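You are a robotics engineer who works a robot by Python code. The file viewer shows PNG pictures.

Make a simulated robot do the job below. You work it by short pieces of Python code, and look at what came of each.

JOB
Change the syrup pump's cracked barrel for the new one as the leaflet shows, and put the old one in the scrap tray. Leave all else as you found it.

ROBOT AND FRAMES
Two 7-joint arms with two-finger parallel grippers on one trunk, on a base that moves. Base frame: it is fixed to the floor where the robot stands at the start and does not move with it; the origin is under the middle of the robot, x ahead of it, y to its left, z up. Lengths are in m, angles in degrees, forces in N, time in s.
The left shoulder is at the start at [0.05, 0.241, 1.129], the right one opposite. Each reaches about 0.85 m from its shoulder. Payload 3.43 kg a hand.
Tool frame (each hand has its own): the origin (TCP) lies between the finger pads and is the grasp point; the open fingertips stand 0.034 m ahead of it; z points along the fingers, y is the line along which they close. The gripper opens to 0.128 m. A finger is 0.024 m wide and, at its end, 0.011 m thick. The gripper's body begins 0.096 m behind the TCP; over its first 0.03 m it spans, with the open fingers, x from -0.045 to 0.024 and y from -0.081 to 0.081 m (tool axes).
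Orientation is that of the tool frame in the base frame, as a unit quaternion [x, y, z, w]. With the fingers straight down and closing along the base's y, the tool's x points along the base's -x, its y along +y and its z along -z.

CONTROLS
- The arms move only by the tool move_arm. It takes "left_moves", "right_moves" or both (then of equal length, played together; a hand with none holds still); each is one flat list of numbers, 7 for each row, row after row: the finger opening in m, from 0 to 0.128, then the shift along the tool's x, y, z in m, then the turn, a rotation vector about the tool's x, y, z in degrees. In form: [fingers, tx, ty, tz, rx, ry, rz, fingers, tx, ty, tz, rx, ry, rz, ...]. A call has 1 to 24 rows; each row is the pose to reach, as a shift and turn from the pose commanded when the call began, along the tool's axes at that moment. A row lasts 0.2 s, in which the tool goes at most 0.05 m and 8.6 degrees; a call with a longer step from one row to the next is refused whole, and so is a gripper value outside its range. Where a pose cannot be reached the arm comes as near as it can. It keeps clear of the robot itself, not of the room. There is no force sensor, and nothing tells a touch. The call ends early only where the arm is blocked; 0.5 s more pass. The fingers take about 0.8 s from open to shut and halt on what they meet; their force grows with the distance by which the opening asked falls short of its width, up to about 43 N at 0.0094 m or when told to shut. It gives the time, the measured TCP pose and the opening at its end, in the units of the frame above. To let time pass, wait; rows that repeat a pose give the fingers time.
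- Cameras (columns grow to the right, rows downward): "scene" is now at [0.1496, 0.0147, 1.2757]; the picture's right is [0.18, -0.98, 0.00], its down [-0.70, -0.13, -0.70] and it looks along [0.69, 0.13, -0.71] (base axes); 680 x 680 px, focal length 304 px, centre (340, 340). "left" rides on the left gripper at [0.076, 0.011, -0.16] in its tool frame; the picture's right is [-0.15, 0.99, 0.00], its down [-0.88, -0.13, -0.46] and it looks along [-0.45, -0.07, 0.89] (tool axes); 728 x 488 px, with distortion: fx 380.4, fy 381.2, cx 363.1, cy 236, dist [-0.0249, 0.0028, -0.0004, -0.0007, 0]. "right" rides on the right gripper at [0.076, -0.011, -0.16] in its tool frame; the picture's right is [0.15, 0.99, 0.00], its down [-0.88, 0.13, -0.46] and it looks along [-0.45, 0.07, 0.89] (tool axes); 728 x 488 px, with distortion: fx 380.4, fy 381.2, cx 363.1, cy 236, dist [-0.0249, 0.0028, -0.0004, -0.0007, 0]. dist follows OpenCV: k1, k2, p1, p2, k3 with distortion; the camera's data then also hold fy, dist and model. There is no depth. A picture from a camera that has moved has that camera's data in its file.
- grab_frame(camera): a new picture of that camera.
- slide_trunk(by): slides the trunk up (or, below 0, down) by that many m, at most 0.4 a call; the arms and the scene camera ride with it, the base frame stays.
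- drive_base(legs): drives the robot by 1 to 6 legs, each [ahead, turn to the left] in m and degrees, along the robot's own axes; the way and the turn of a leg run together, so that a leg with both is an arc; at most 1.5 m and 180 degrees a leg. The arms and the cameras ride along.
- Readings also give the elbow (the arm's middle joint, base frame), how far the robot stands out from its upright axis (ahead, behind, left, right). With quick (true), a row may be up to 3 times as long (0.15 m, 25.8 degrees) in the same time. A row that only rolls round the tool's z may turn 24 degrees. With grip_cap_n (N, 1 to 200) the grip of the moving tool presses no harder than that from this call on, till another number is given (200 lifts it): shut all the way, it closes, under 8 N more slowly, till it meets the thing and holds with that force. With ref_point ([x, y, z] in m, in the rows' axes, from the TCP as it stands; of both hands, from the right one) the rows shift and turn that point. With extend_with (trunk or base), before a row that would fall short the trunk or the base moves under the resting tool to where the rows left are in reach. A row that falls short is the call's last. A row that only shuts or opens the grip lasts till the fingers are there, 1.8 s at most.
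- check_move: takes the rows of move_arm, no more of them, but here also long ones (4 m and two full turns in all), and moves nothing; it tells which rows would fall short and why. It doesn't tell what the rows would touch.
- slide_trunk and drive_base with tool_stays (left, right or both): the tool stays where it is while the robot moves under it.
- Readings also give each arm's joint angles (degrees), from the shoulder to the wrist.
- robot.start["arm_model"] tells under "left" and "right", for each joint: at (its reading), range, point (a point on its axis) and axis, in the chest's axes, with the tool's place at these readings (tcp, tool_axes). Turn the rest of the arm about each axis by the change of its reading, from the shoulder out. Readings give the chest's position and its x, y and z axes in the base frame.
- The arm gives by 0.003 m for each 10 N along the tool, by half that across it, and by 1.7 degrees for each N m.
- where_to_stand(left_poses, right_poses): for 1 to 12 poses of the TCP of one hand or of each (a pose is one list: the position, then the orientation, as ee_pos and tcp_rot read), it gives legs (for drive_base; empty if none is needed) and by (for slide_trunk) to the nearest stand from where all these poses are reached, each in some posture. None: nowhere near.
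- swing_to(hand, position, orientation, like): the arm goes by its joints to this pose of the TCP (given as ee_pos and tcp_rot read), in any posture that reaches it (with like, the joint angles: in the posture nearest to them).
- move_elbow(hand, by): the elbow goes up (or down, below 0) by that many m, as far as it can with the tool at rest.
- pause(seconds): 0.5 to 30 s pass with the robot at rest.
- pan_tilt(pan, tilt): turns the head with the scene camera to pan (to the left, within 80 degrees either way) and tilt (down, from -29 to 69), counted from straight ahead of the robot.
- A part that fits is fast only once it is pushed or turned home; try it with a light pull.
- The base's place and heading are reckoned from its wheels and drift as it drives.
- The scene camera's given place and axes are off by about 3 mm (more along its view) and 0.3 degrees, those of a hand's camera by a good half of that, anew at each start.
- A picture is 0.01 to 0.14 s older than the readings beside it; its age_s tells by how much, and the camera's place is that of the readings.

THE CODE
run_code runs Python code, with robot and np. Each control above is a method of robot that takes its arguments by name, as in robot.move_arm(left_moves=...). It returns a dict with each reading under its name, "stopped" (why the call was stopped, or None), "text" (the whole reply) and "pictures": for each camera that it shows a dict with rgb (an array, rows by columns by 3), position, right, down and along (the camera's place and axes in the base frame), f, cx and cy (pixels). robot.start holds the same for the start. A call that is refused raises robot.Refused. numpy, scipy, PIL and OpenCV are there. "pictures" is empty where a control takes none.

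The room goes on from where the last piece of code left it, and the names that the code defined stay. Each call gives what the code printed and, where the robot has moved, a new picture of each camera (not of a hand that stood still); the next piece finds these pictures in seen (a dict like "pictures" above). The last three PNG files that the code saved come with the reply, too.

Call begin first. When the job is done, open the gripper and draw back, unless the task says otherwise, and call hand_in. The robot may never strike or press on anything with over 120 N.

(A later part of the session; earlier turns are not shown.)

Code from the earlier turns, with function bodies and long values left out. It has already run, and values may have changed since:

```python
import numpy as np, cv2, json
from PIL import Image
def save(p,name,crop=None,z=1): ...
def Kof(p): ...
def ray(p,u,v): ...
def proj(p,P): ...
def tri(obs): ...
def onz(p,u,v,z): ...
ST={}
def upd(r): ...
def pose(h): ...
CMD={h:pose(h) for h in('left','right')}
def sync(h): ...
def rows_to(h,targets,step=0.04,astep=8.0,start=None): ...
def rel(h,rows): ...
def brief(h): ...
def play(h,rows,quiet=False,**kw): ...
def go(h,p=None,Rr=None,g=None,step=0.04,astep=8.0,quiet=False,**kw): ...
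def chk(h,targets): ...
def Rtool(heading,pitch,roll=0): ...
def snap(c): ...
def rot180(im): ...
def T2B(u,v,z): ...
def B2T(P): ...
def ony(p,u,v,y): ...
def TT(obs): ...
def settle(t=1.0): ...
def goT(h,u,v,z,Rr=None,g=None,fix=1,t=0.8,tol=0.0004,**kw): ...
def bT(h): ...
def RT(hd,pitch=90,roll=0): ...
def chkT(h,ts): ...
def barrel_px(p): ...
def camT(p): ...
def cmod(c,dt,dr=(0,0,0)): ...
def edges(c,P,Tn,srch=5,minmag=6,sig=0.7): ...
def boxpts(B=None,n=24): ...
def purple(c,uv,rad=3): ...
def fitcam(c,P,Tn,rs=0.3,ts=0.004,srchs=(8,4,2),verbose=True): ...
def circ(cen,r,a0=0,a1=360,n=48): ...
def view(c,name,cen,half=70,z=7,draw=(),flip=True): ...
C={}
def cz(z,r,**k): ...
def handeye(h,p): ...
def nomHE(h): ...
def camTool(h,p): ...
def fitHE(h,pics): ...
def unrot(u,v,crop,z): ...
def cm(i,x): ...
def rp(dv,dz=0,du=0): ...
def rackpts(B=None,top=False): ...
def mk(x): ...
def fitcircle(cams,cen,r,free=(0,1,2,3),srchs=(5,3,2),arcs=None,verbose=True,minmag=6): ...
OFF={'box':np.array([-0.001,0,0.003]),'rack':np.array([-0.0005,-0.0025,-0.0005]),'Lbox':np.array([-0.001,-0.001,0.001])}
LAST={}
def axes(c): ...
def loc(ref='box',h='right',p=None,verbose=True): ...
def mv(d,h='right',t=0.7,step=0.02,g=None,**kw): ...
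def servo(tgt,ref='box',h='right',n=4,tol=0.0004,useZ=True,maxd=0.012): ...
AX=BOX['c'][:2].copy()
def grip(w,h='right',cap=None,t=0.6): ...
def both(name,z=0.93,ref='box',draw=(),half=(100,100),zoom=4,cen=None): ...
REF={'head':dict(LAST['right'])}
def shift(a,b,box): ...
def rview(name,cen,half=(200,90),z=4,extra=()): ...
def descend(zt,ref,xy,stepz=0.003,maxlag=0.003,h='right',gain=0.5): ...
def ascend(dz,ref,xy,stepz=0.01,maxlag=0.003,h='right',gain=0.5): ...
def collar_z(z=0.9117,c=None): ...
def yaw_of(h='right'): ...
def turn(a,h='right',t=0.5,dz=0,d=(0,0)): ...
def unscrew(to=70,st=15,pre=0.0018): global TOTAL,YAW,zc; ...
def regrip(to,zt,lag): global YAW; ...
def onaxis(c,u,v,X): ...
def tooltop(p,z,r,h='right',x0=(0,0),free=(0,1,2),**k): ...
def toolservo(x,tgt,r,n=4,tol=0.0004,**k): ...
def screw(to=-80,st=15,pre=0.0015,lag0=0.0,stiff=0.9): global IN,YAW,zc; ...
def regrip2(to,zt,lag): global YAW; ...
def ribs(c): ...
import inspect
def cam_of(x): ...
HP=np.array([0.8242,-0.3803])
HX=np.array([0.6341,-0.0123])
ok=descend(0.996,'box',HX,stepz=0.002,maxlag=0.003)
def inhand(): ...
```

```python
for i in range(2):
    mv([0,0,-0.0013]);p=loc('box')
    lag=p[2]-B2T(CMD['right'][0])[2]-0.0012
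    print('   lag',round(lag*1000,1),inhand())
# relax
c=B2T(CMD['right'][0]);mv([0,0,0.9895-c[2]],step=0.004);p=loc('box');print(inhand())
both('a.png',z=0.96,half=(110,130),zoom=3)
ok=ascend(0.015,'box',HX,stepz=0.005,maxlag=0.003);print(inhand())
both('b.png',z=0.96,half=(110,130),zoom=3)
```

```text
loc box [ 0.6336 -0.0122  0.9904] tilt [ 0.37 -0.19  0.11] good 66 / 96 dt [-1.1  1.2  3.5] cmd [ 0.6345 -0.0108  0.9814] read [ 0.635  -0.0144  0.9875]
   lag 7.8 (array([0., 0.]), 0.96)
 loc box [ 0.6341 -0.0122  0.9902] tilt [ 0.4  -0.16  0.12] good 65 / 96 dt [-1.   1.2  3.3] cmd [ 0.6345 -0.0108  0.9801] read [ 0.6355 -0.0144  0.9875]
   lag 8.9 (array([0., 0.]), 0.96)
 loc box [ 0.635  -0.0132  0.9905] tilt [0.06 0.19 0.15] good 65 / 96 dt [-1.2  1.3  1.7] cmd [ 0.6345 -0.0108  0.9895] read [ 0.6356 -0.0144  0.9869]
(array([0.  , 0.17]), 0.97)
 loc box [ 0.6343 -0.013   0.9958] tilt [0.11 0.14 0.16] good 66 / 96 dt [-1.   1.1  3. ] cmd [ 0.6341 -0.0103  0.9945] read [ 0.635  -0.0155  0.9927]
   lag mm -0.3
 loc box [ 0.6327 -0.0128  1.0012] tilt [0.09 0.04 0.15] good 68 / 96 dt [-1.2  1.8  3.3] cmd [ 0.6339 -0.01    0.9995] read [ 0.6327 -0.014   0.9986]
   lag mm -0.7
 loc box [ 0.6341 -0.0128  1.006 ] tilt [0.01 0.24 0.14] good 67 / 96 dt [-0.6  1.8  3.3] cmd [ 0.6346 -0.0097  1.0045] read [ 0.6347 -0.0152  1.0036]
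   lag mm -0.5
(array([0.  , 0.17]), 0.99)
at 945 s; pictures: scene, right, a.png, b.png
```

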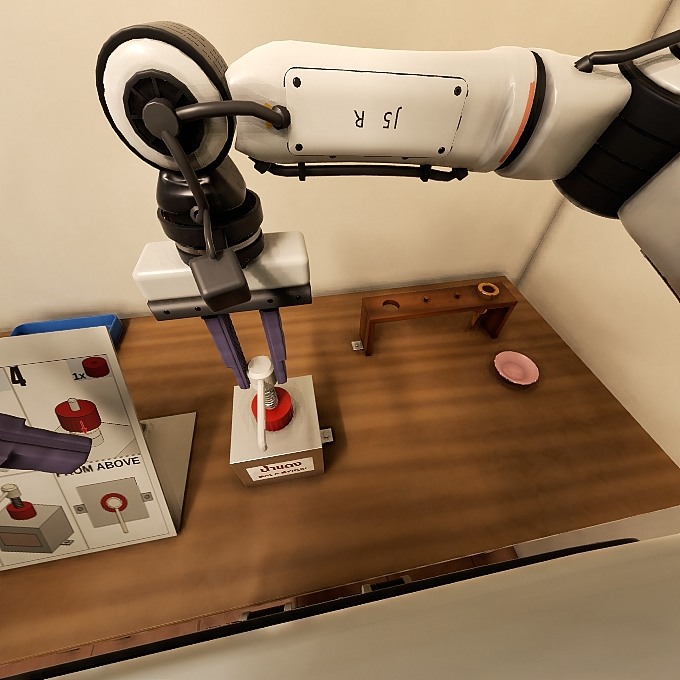

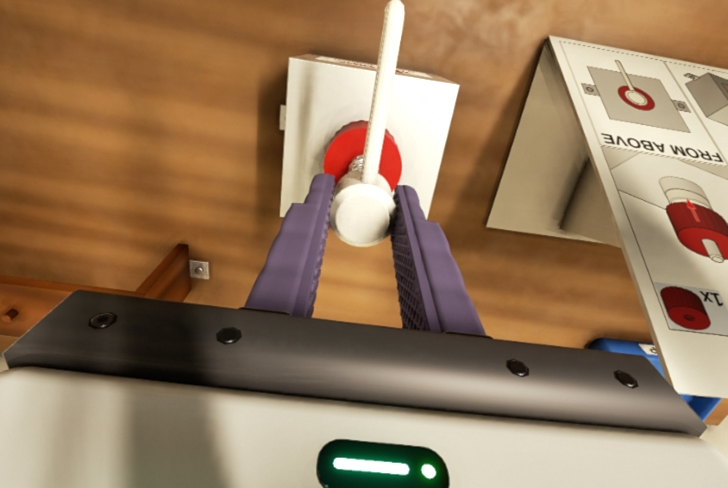

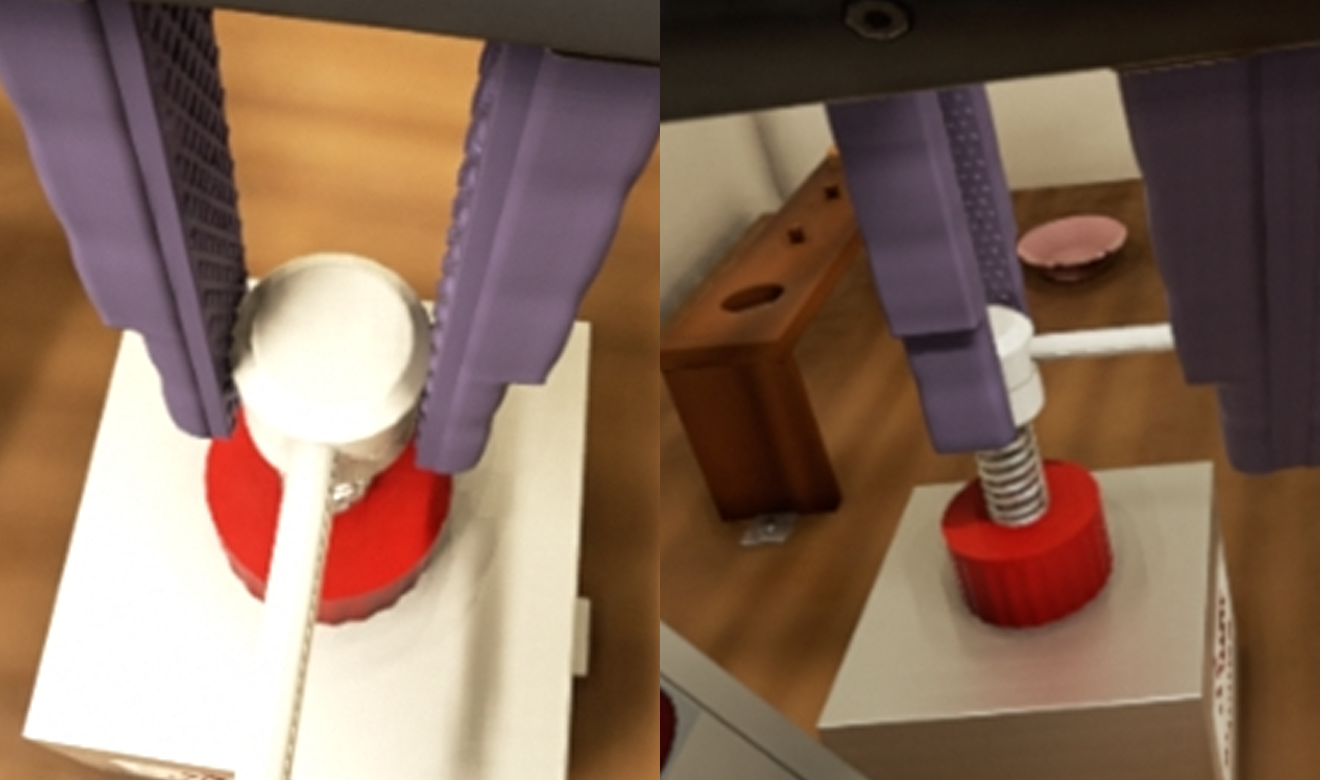

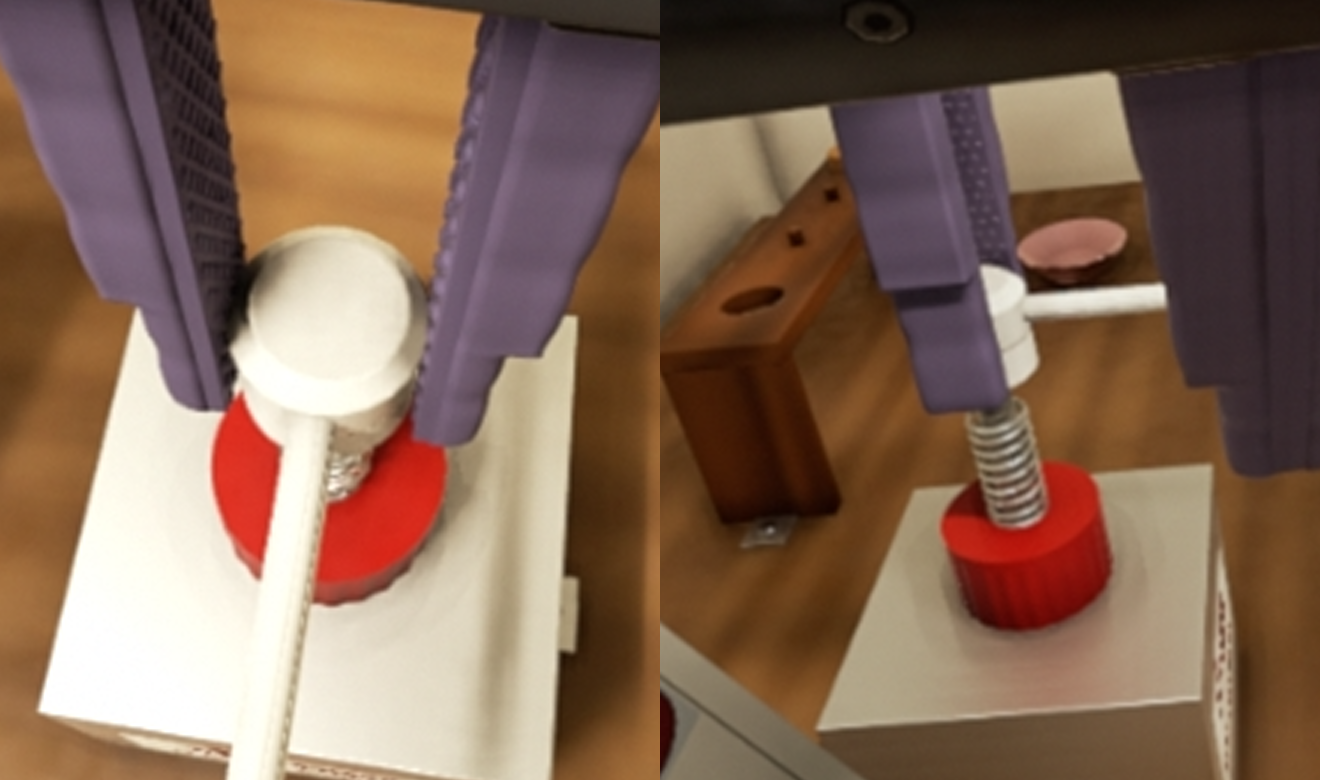

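```python
ok=descend(0.9915,'box',HX,stepz=0.005,maxlag=0.003)
c=B2T(CMD['right'][0]);mv([0,0,0.982-c[2]],step=0.003);p=loc('box');print(inhand())
c=B2T(CMD['right'][0]);mv([0,0,0.9885-c[2]],step=0.004);p=loc('box');print(inhand())
grip(0.05)
mv([0,0,0.06],step=0.02);loc('box')
both('a.png',z=0.95,half=(110,130),zoom=3)
print({k:(v.get('pos') if isinstance(v,dict) else None, v.get('position') if isinstance(v,dict) else None) for k,v in C.items()})
```

```text
loc box [ 0.6346 -0.0131  1.0017] tilt [0.13 0.45 0.16] good 68 / 96 dt [-0.6  1.1  3. ] cmd [ 0.6346 -0.0095  0.9995] read [ 0.6342 -0.0146  0.9986]
   lag mm 0.7
 loc box [ 0.6341 -0.0121  0.9975] tilt [0.01 0.11 0.14] good 66 / 96 dt [-1.5  1.2  1.3] cmd [ 0.6344 -0.0091  0.9945] read [ 0.6349 -0.0145  0.9941]
   lag mm 1.5
 loc box [ 0.634  -0.0121  0.9933] tilt [0.08 0.06 0.12] good 65 / 96 dt [-1.4  0.6  1.7] cmd [ 0.6344 -0.0092  0.99  ] read [ 0.6339 -0.0134  0.9898]
   lag mm 1.8
 loc box [ 0.634  -0.012   0.9906] tilt [ 0.23 -0.06  0.08] good 67 / 96 dt [0.2 0.4 2. ] cmd [ 0.6344 -0.0092  0.982 ] read [ 0.635  -0.014   0.9879]
(array([0., 0.]), 0.96)
 loc box [ 0.6343 -0.0119  0.9907] tilt [0.06 0.12 0.13] good 66 / 96 dt [-0.7  1.3  2.6] cmd [ 0.6344 -0.0092  0.9885] read [ 0.6351 -0.014   0.9881]
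(array([0., 0.]), 0.96)
 grip 0.0499
 loc box [ 0.6336 -0.0112  1.0479] tilt [0.04 0.06 0.11] good 76 / 96 dt [-0.2  1.   2. ] cmd [ 0.6344 -0.0092  1.0485] read [ 0.6334 -0.014   1.0446]
{'p1': (None, array([ 0.55686276, -0.02051597,  1.22626021])), 'p2': (None, array([ 0.59167373, -0.25863515,  1.06112549])), 'l1': (None, array([0.53146544, 0.27741388, 1.15042229])), 'r1': (None, array([ 0.74618794, -0.25654246,  1.17778495])), 'r2': (None, array([ 0.74762436, -0.3927311 ,  1.15042579])), 'r3': (None, array([ 0.60269877, -0.3503668 ,  1.03015526])), 'r4': (None, array([ 0.74535621, -0.25222362,  1.13204128]))}
at 954 s; pictures: scene, right, a.png
```

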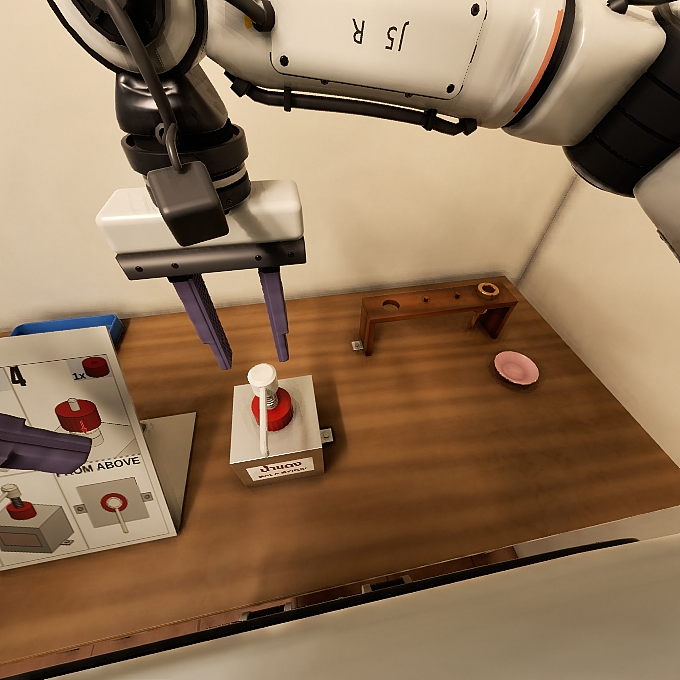

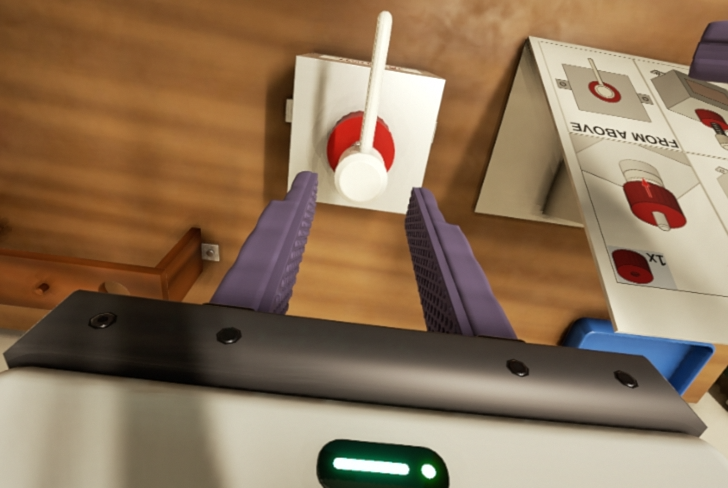

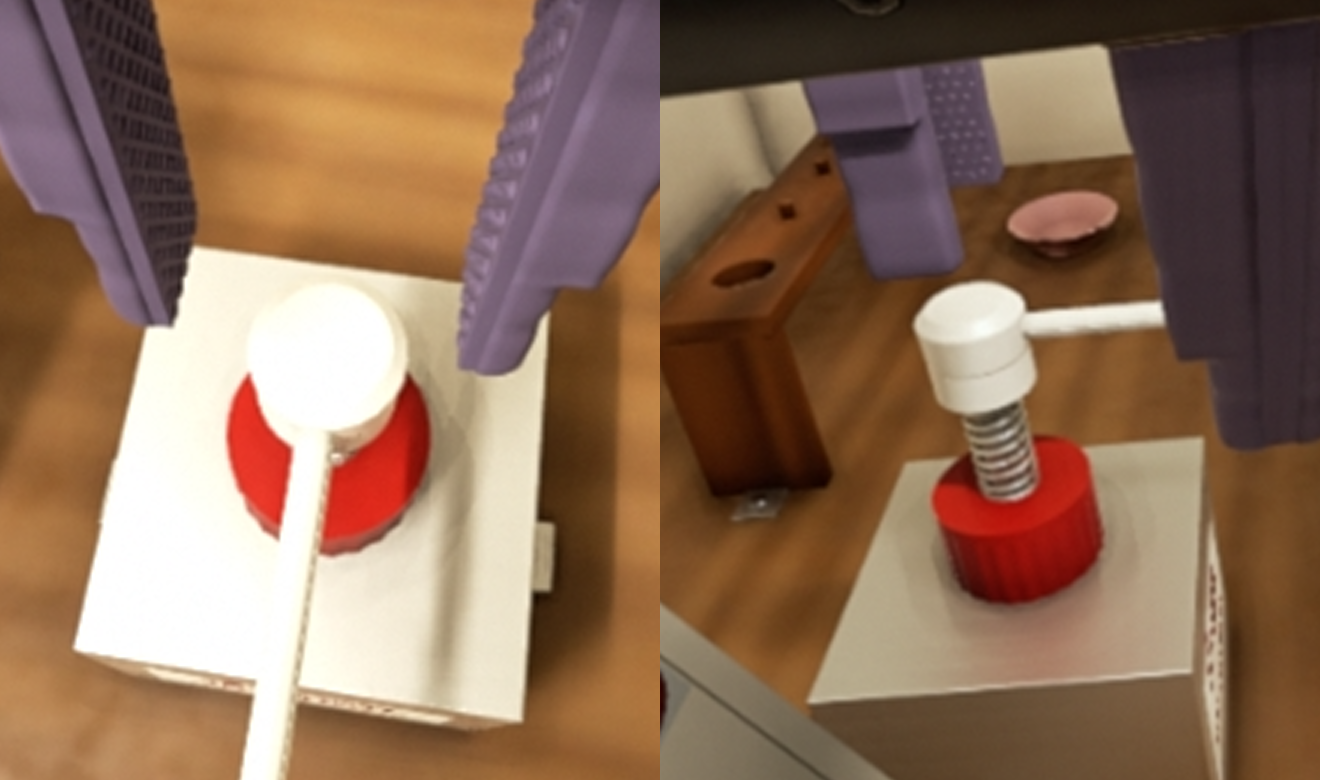

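```python
REF['done_r']=dict(LAST['right']);REF['done_l']=LAST['lc']
cen=[*AX,0.955]
D=[circ([*AX,0.983],0.0135)[0],circ([*AX,0.953],0.0165)[0]]
a=view(C['l1'],None,cen,(60,70),5,D);b=view(LAST['lc'],None,cen,(60,70),5,D)
c=view(C['p1'],None,[0.61,-0.0125,0.96],(60,100),5,D);d=view(LAST['right']['c'],None,[0.61,-0.0125,0.96],(60,100),5,D)
Image.fromarray(np.vstack([np.hstack([a,b]),np.hstack([c,d])])).save('b.png')
print({k:v for k,v in ST.items() if k not in('text','pictures')})
```

```text
{'stopped': None, 'taken': '', 'clock': 954.2, 'left_ee_pos': [0.4489, 0.3241, 1.0591], 'left_tcp_rot': [0.501, 0.812, -0.157, 0.255], 'left_grip_width': 0.0002, 'left_joint angles': [-19.7, 94.8, 48.1, 138.4, 132.0, -74.3, -30.1], 'left_elbow': [0.1353, 0.5902, 1.1679], 'right_ee_pos': [0.5948, 0.2181, 1.0446], 'right_tcp_rot': [-0.185, 0.983, 0.0, -0.001], 'right_grip_width': 0.0499, 'right_joint angles': [108.5, 6.5, -83.4, 92.4, -71.0, 97.5, -92.2], 'right_elbow': [0.6748, -0.0648, 1.2356], 'trunk travel left (down, up)': [-0.305, 0.096], 'robot x, y, heading': [0.2627, 0.0503, 20.8], 'stands out': [0.419, 0.28, 0.613, 0.308], 'chest position': [0.2626, 0.0497, 1.134], 'chest axes': [[0.9336, 0.3583, 0.0], [-0.3583, 0.9336, 0.0], [0.0, 0.0, 1.0]], 'head pan, tilt': [-10.1, 48.0], "left joints allow a turn about the tool's z of": [140.0, -200.0], "right joints allow a turn about the tool's z of": [310.0, -80.0], 'right hand out of reach, approached as far as the arm can': 'row 7 (row 7: joint 7 at its end (1 is at the shoulder); short by 0.006 m and 3.0 degrees)'}
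at 954 s; pictures: b.png
```

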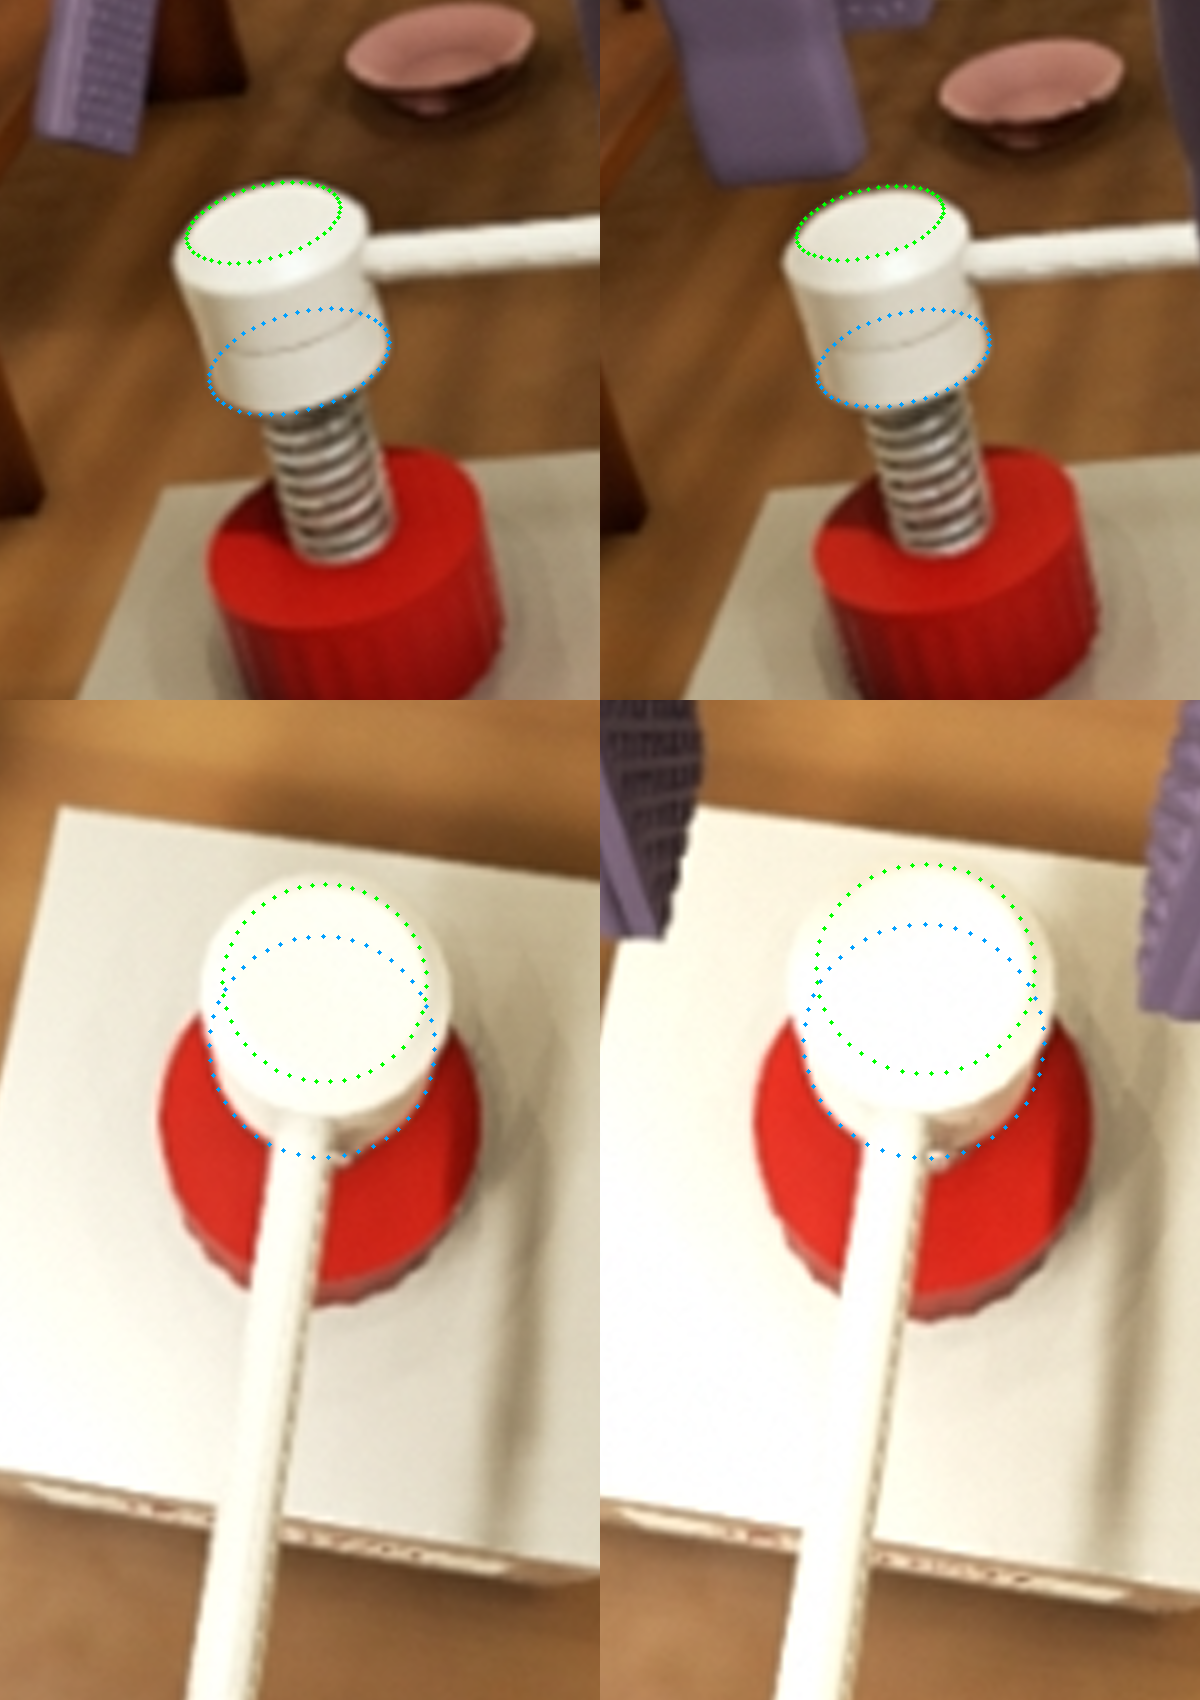

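```python
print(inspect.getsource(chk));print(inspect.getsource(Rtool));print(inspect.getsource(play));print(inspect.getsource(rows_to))
print(chkT('right',[(0.66,-0.02,1.12,RT(0)),(0.78,0.0,1.10,RT(45,75)),(0.82,0.06,1.05,RT(65,60))]))
print(chkT('left',[(0.535,0.14,1.16,RT(-85,55)),(0.62,0.28,1.22,RT(-85,85)),(0.85,0.40,1.15,RT(-90,90,0)),(0.89,0.42,0.83,RT(-90,90))]))
import json
print(json.dumps(robot.start['arm_model']['left'])[:2000])
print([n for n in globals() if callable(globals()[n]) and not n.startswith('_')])
```

```text
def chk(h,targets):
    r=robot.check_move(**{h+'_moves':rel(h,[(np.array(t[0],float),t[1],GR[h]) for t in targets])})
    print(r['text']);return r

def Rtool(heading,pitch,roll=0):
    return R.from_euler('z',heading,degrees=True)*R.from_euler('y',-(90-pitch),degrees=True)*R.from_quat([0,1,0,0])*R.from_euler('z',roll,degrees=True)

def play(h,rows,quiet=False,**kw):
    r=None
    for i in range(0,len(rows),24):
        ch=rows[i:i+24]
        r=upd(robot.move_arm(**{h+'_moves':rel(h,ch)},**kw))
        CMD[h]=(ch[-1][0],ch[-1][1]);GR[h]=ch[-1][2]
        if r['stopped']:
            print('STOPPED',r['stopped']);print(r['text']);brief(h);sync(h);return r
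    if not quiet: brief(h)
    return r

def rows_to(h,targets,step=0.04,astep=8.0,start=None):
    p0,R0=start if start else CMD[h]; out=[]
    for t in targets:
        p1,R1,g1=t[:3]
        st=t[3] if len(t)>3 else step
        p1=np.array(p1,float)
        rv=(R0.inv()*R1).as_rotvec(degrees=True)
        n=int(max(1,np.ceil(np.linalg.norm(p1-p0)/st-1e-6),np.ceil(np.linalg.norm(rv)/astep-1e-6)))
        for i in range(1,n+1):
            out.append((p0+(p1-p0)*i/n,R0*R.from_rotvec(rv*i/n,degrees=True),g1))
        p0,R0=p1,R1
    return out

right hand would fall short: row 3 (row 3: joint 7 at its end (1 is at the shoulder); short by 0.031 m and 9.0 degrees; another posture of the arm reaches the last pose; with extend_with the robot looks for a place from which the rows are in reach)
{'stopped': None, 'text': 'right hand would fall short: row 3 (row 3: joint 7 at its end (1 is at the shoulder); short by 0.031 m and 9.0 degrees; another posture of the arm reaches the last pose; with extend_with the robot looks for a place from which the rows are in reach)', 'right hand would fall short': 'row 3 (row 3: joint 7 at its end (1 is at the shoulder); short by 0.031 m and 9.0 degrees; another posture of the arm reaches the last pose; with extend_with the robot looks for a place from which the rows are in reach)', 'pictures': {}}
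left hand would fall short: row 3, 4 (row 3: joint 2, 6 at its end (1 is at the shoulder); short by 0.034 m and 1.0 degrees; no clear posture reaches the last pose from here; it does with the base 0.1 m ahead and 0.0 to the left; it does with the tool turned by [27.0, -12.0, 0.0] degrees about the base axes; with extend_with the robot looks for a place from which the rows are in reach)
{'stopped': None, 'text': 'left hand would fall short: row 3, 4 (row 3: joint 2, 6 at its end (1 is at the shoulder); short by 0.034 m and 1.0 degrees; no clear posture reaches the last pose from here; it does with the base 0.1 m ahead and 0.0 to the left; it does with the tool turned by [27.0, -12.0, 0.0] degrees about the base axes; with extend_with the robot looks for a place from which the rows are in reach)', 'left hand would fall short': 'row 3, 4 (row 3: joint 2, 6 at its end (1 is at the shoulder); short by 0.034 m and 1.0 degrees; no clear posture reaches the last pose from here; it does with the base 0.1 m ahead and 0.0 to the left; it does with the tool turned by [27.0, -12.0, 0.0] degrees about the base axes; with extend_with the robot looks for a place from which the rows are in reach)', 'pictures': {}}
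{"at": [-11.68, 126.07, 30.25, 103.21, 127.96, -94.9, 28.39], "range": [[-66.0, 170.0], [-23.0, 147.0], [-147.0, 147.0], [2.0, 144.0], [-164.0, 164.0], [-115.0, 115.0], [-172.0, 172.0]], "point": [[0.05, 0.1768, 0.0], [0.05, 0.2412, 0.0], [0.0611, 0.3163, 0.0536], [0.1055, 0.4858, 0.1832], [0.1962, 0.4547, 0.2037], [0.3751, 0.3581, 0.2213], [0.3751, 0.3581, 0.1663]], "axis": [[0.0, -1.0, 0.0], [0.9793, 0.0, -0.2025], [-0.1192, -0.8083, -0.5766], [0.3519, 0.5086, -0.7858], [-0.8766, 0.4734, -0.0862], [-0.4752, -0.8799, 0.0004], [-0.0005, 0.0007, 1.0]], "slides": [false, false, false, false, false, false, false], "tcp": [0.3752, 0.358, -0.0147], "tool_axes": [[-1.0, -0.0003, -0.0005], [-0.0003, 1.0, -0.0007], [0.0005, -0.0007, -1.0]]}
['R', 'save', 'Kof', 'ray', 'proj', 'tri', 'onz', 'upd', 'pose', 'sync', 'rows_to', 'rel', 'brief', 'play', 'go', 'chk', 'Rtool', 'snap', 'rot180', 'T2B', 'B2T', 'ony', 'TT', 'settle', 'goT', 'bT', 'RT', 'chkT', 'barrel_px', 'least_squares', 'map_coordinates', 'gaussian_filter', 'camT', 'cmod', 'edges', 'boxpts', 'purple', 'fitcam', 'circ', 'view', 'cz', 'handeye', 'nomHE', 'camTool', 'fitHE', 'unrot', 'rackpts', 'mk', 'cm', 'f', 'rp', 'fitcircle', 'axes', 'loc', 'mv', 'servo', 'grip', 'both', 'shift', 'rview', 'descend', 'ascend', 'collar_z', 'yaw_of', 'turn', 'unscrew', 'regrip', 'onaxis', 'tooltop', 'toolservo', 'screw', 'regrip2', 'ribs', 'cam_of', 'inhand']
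at 954 s; pictures: scene
```

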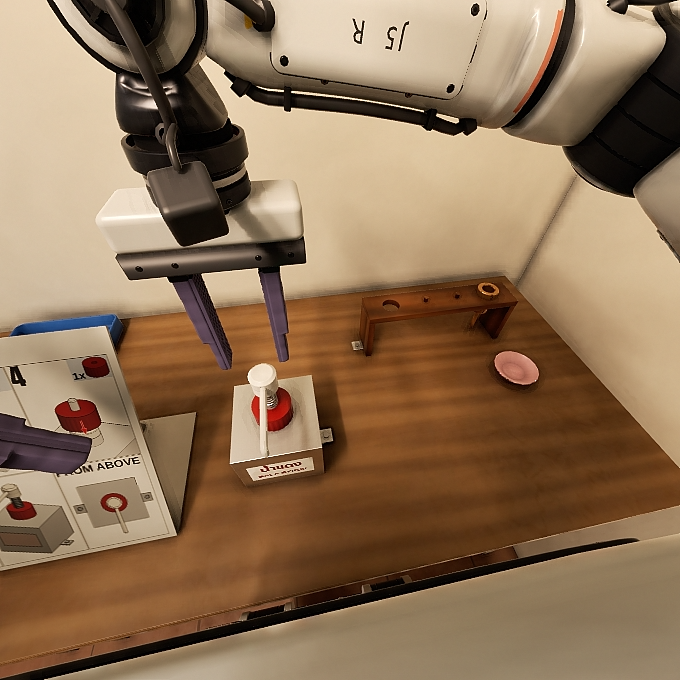

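```python
goT('right',0.66,-0.03,1.11,RT(0),fix=0,t=0.5)
goT('right',0.78,0.0,1.10,RT(45,70),fix=0,t=0.8)
TR1=camT(snap('right'))
upd(robot.pan_tilt(pan=60,tilt=35));settle(0.6)
S1=camT(snap('scene'))
Image.fromarray(np.asarray(robot.start['pictures']['scene']['rgb'])).save('b.png')
```

```text
right T [ 0.6578 -0.0338  1.1063] err mm [-2.2 -3.8 -3.7] rot err [-0.02  0.11 -0.08] grip 0.0499 J [114.8, 8.1, -82.2, 84.0, -66.0, 102.9, -100.0] elb [ 0.59 -0.32  1.27] t 955.6
right T [ 0.7792 -0.0042  1.1009] err mm [-0.8 -4.2  0.9] rot err [ 0.03 -0.19 -0.31] grip 0.0499 J [107.6, 9.2, -79.6, 75.7, -84.3, 88.3, -156.1] elb [ 0.6  -0.33  1.23] t 958.2
at 961 s; pictures: scene, right, b.png
```

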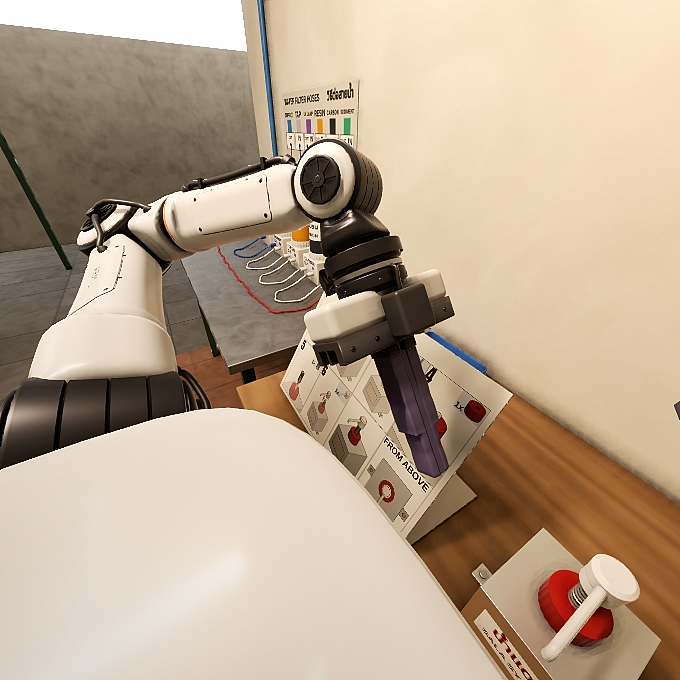

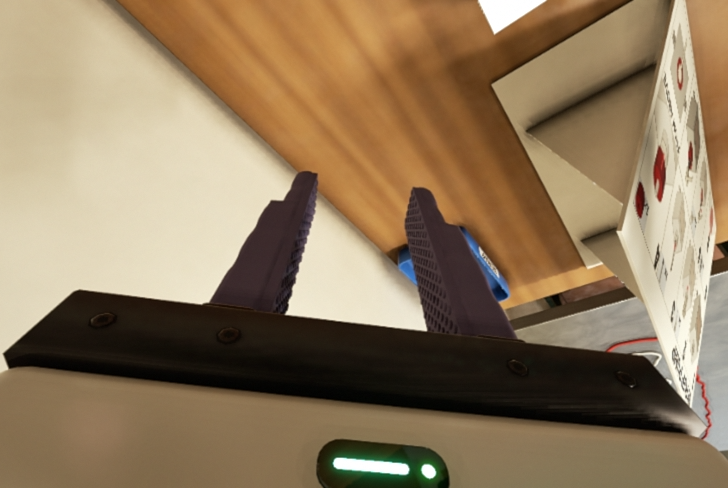

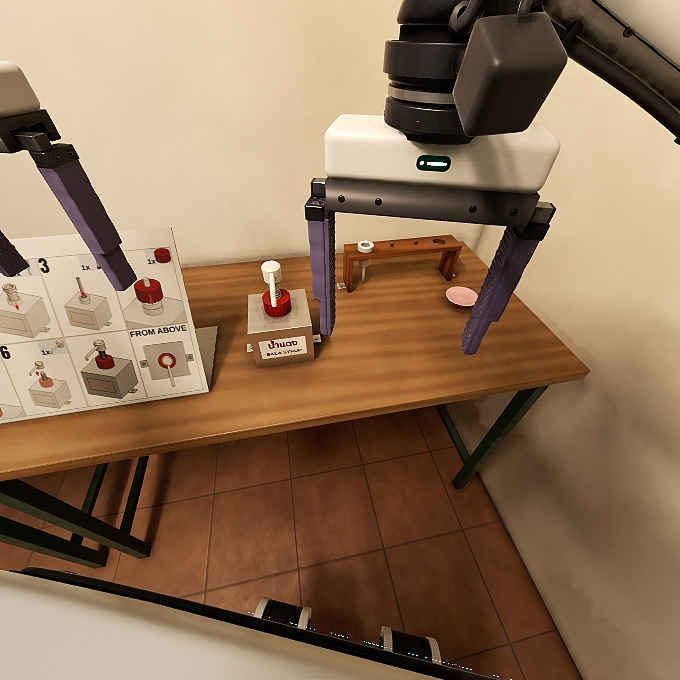

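```python
grip(0.0)
TR1=camT(snap('right'))
r=chkT('right',[(0.80,-0.10,1.05,RT(55,45))])
r=chkT('right',[(0.86,-0.10,1.00,RT(40,45))])
r=chkT('right',[(0.76,0.03,1.22,RT(45,60))])
Image.fromarray(rot180(cv2.resize(TR1['rgb'],None,fx=2,fy=2,interpolation=cv2.INTER_CUBIC))).save('a.png')
print(TR1['position'])
print(OFF)
```

```text
grip 0.0
every row is in reach
every row is in reach
every row is in reach
[ 0.69635986 -0.10126734  1.2241    ]
{'box': array([-0.00041398,  0.00095931,  0.00214198]), 'rack': array([ 0.00072215, -0.00148021,  0.00048688]), 'Lbox': array([-0.001, -0.001,  0.001])}
at 963 s; pictures: scene, right, a.png
```

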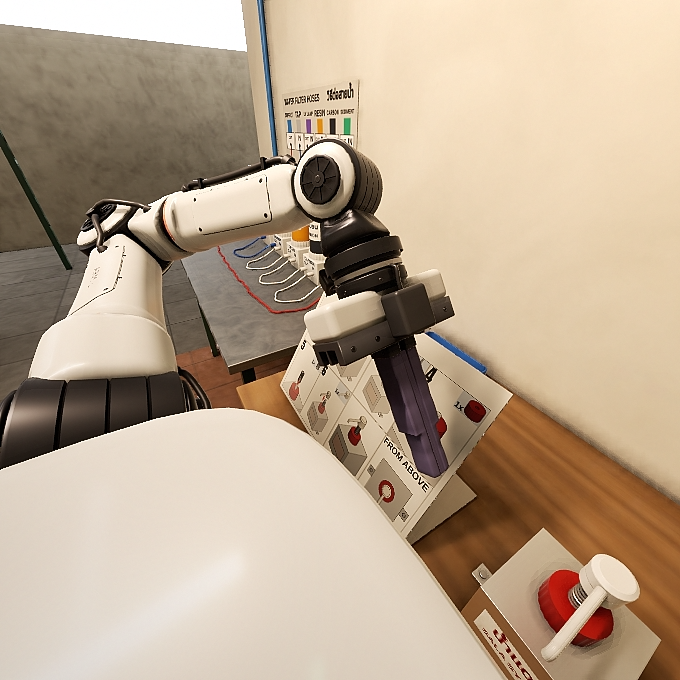

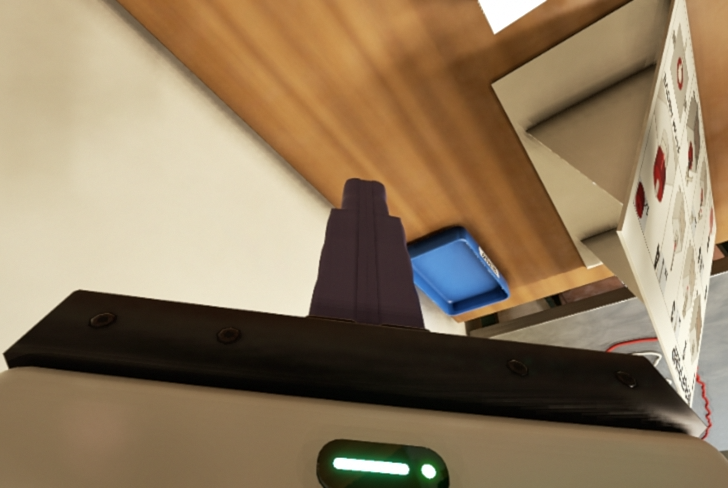

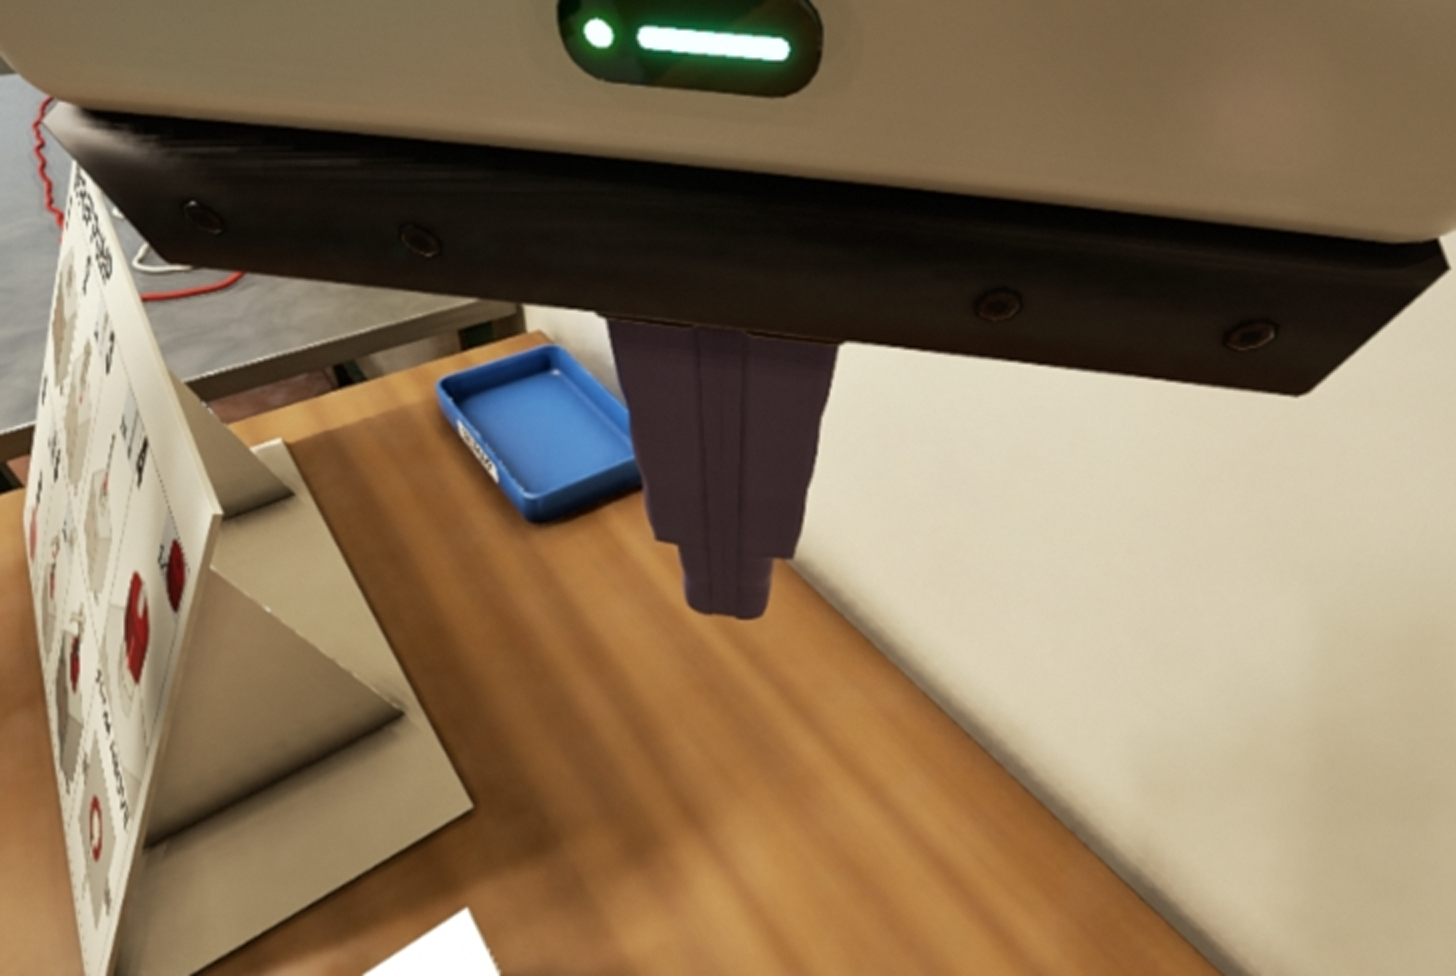

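```python
r=chkT('right',[(0.86,-0.10,1.02,RT(55,35))])
if 'every' in r['text']:
    goT('right',0.86,-0.10,1.02,RT(55,35),fix=0,t=0.9)
else:
    goT('right',0.86,-0.10,1.00,RT(40,45),fix=0,t=0.9)
TR2=camT(snap('right'));print(TR2['position'])
Image.fromarray(cv2.resize(TR2['rgb'],None,fx=2,fy=2,interpolation=cv2.INTER_CUBIC)).save('a.png')
Image.fromarray(cv2.resize(TR1['rgb'],None,fx=2,fy=2,interpolation=cv2.INTER_CUBIC)).save('b.png')
```

```text
right hand would fall short: row 1 (row 1: joint 7 at its end (1 is at the shoulder); short by 0.03 m and 7.0 degrees; another posture of the arm reaches the last pose; with extend_with the robot looks for a place from which the rows are in reach)
right T [ 0.8578 -0.1061  0.997 ] err mm [-2.2 -6.1 -3. ] rot err [-0.01  0.08 -0.25] grip 0.0 J [89.8, 37.3, -84.4, 98.8, -107.7, 53.9, -153.5] elb [ 0.57 -0.46  1.14] t 965.2
[ 0.73710328 -0.22066547  1.0559    ]
at 965 s; pictures: scene, right, a.png, b.png
```

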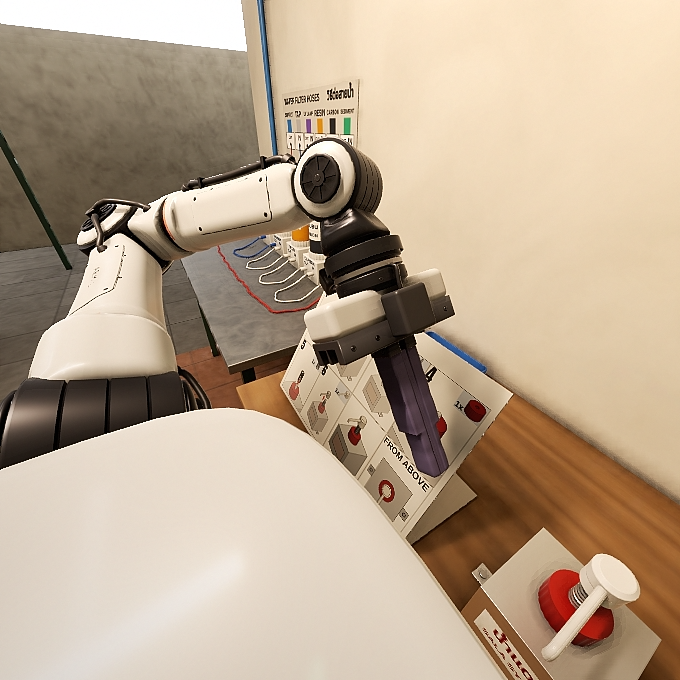

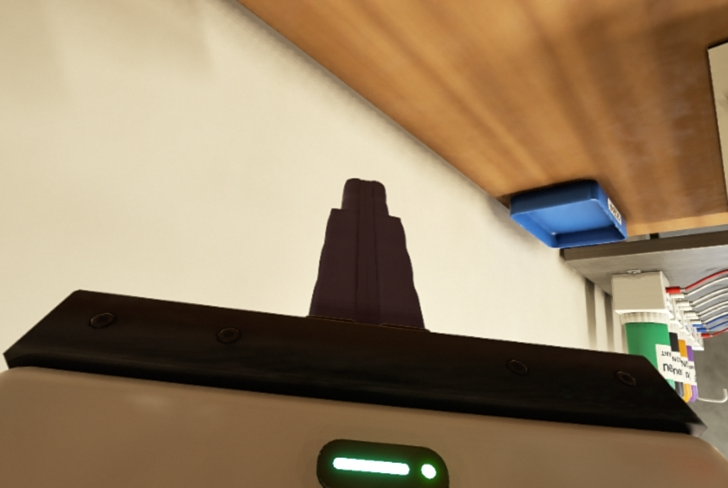

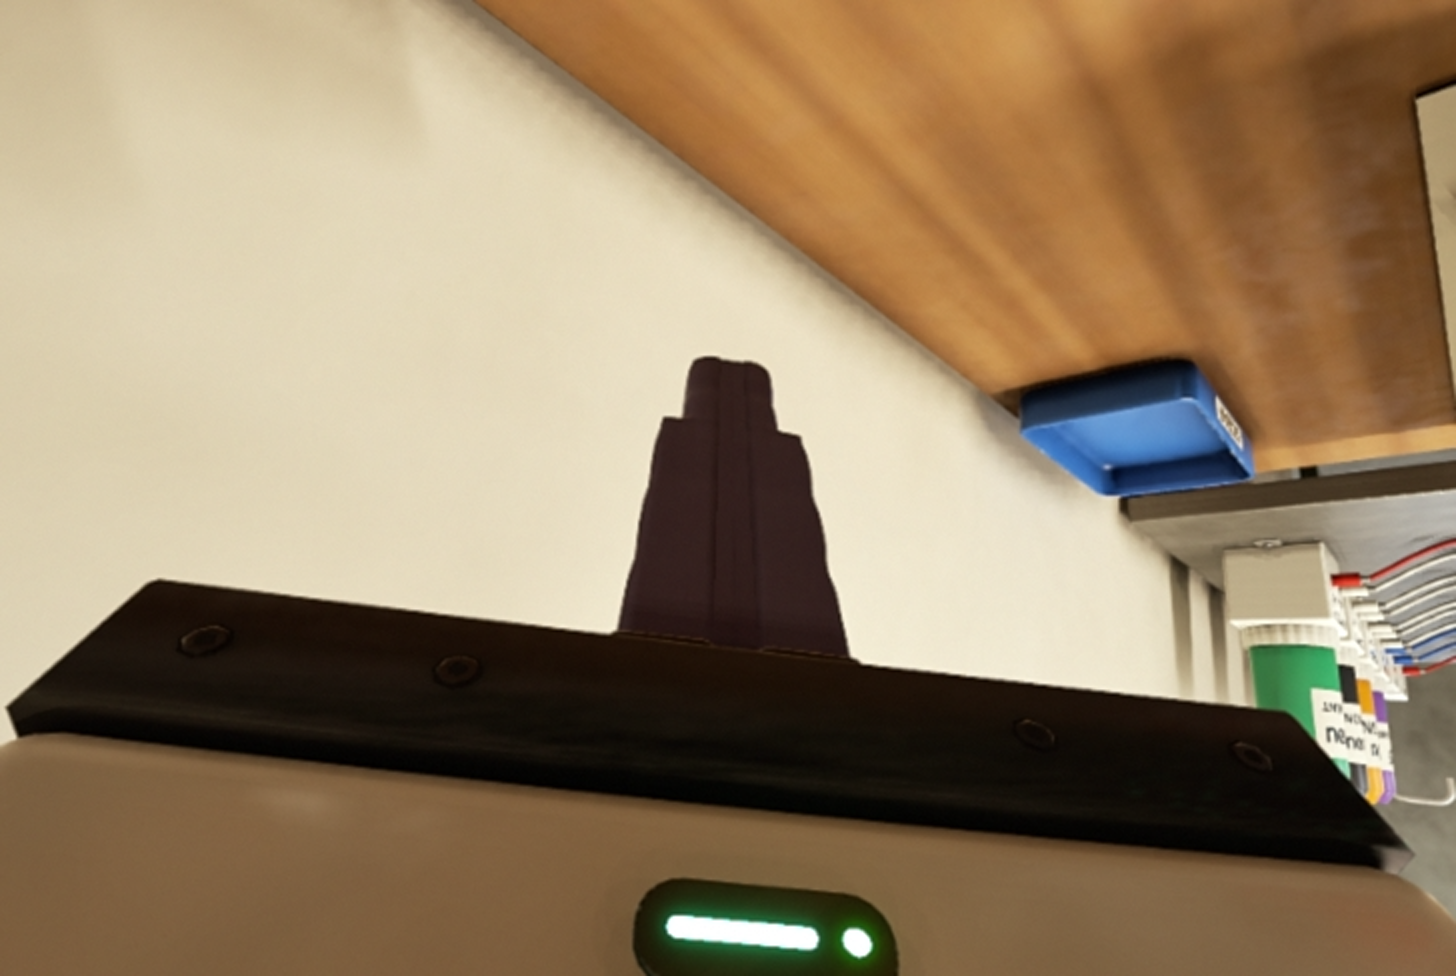

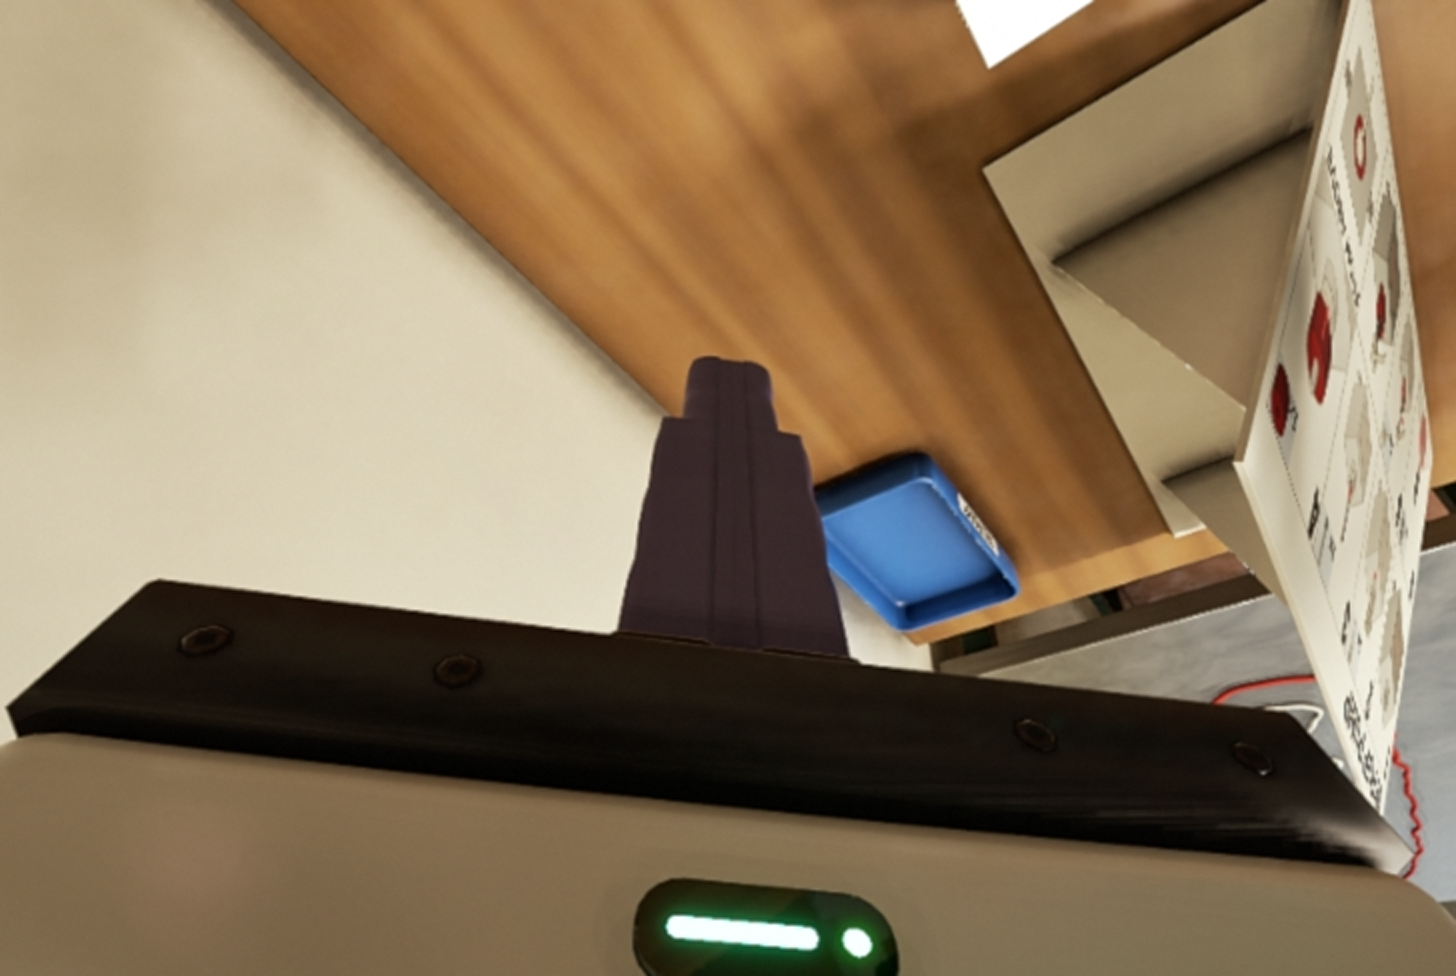

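```python
S1T=S1
h=lambda x,y:((x-0.5)/2,(y-0.5)/2)
print('rim front-right',tri([(TR1,*h(934,476)),(TR2,*h(1191,397))]))
print('rim front-left',tri([(TR1,*h(1020,594)),(TR2,*h(1255,479))]))
print('rim back-left',tri([(TR1,*h(900,630)),(TR2,*h(1107,496))]))
print('rim back-right',onz(TR2,*h(1019,429),0.812))
print('table back-left corner',onz(TR1,*h(916,646),0.78),'back edge',onz(TR1,*h(420,190),0.78),onz(TR2,*h(740,215),0.78))
print('foot back right',onz(TR1,*h(982,170),0.783),tri([(TR1,*h(982,170)),(TR2,*h(1415,99))]),'foot back left',onz(TR1,*h(1176,538),0.783))
print('leaflet top right',tri([(TR1,*h(1240,462)),(S1,513,394)]))
print('steel table corner',tri([(TR1,*h(938,674)),(TR2,*h(1131,522))]),'front',onz(S1,229,368,0.8))
print('table front left',onz(S1,237,388,0.78))
for z in (1.047,):
    print('leaflet top edge pts',onz(TR1,*h(1380,815),z),onz(TR1,*h(1240,462),z))
print('leaflet bottom left',onz(S1,279,385,0.783))
print('filter',tri([(TR2,*h(1332,545)),(S1,310,290)]))
del h
```

```text
rim front-right (array([0.85441412, 0.33544479, 0.80947609]), [0.0033, 0.0033])
rim front-left (array([0.85456225, 0.51631585, 0.81644487]), [0.0, 0.0])
rim back-left (array([0.97426195, 0.51051262, 0.81758317]), [0.0005, 0.0005])
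rim back-right [0.97922554 0.32990145 0.812     ]
table back-left corner [1.00151654 0.60639596 0.78      ] back edge [ 1.00697302 -0.052236    0.78      ] [1.00898294 0.02993012 0.78      ]
foot back right [0.71932025 0.13866654 0.783     ] (array([0.72007698, 0.13942667, 0.78187803]), [0.0007, 0.0007]) foot back left [0.71865669 0.55841847 0.783     ]
leaflet top right (array([0.67795162, 0.14160009, 1.0422273 ]), [0.0008, 0.0008])
steel table corner (array([0.98505117, 0.6163309 , 0.81455081]), [0.0003, 0.0003]) front [0.43184611 0.67243699 0.8       ]
table front left [0.43231856 0.61310527 0.78      ]
leaflet top edge pts [0.6741559  0.51199156 1.047     ] [0.67820064 0.13407961 1.047     ]
leaflet bottom left [0.52295128 0.56839441 0.783     ]
filter (array([0.86329715, 1.10399596, 0.73415247]), [0.0028, 0.0028])
at 965 s; pictures: none, as the robot has not moved
```

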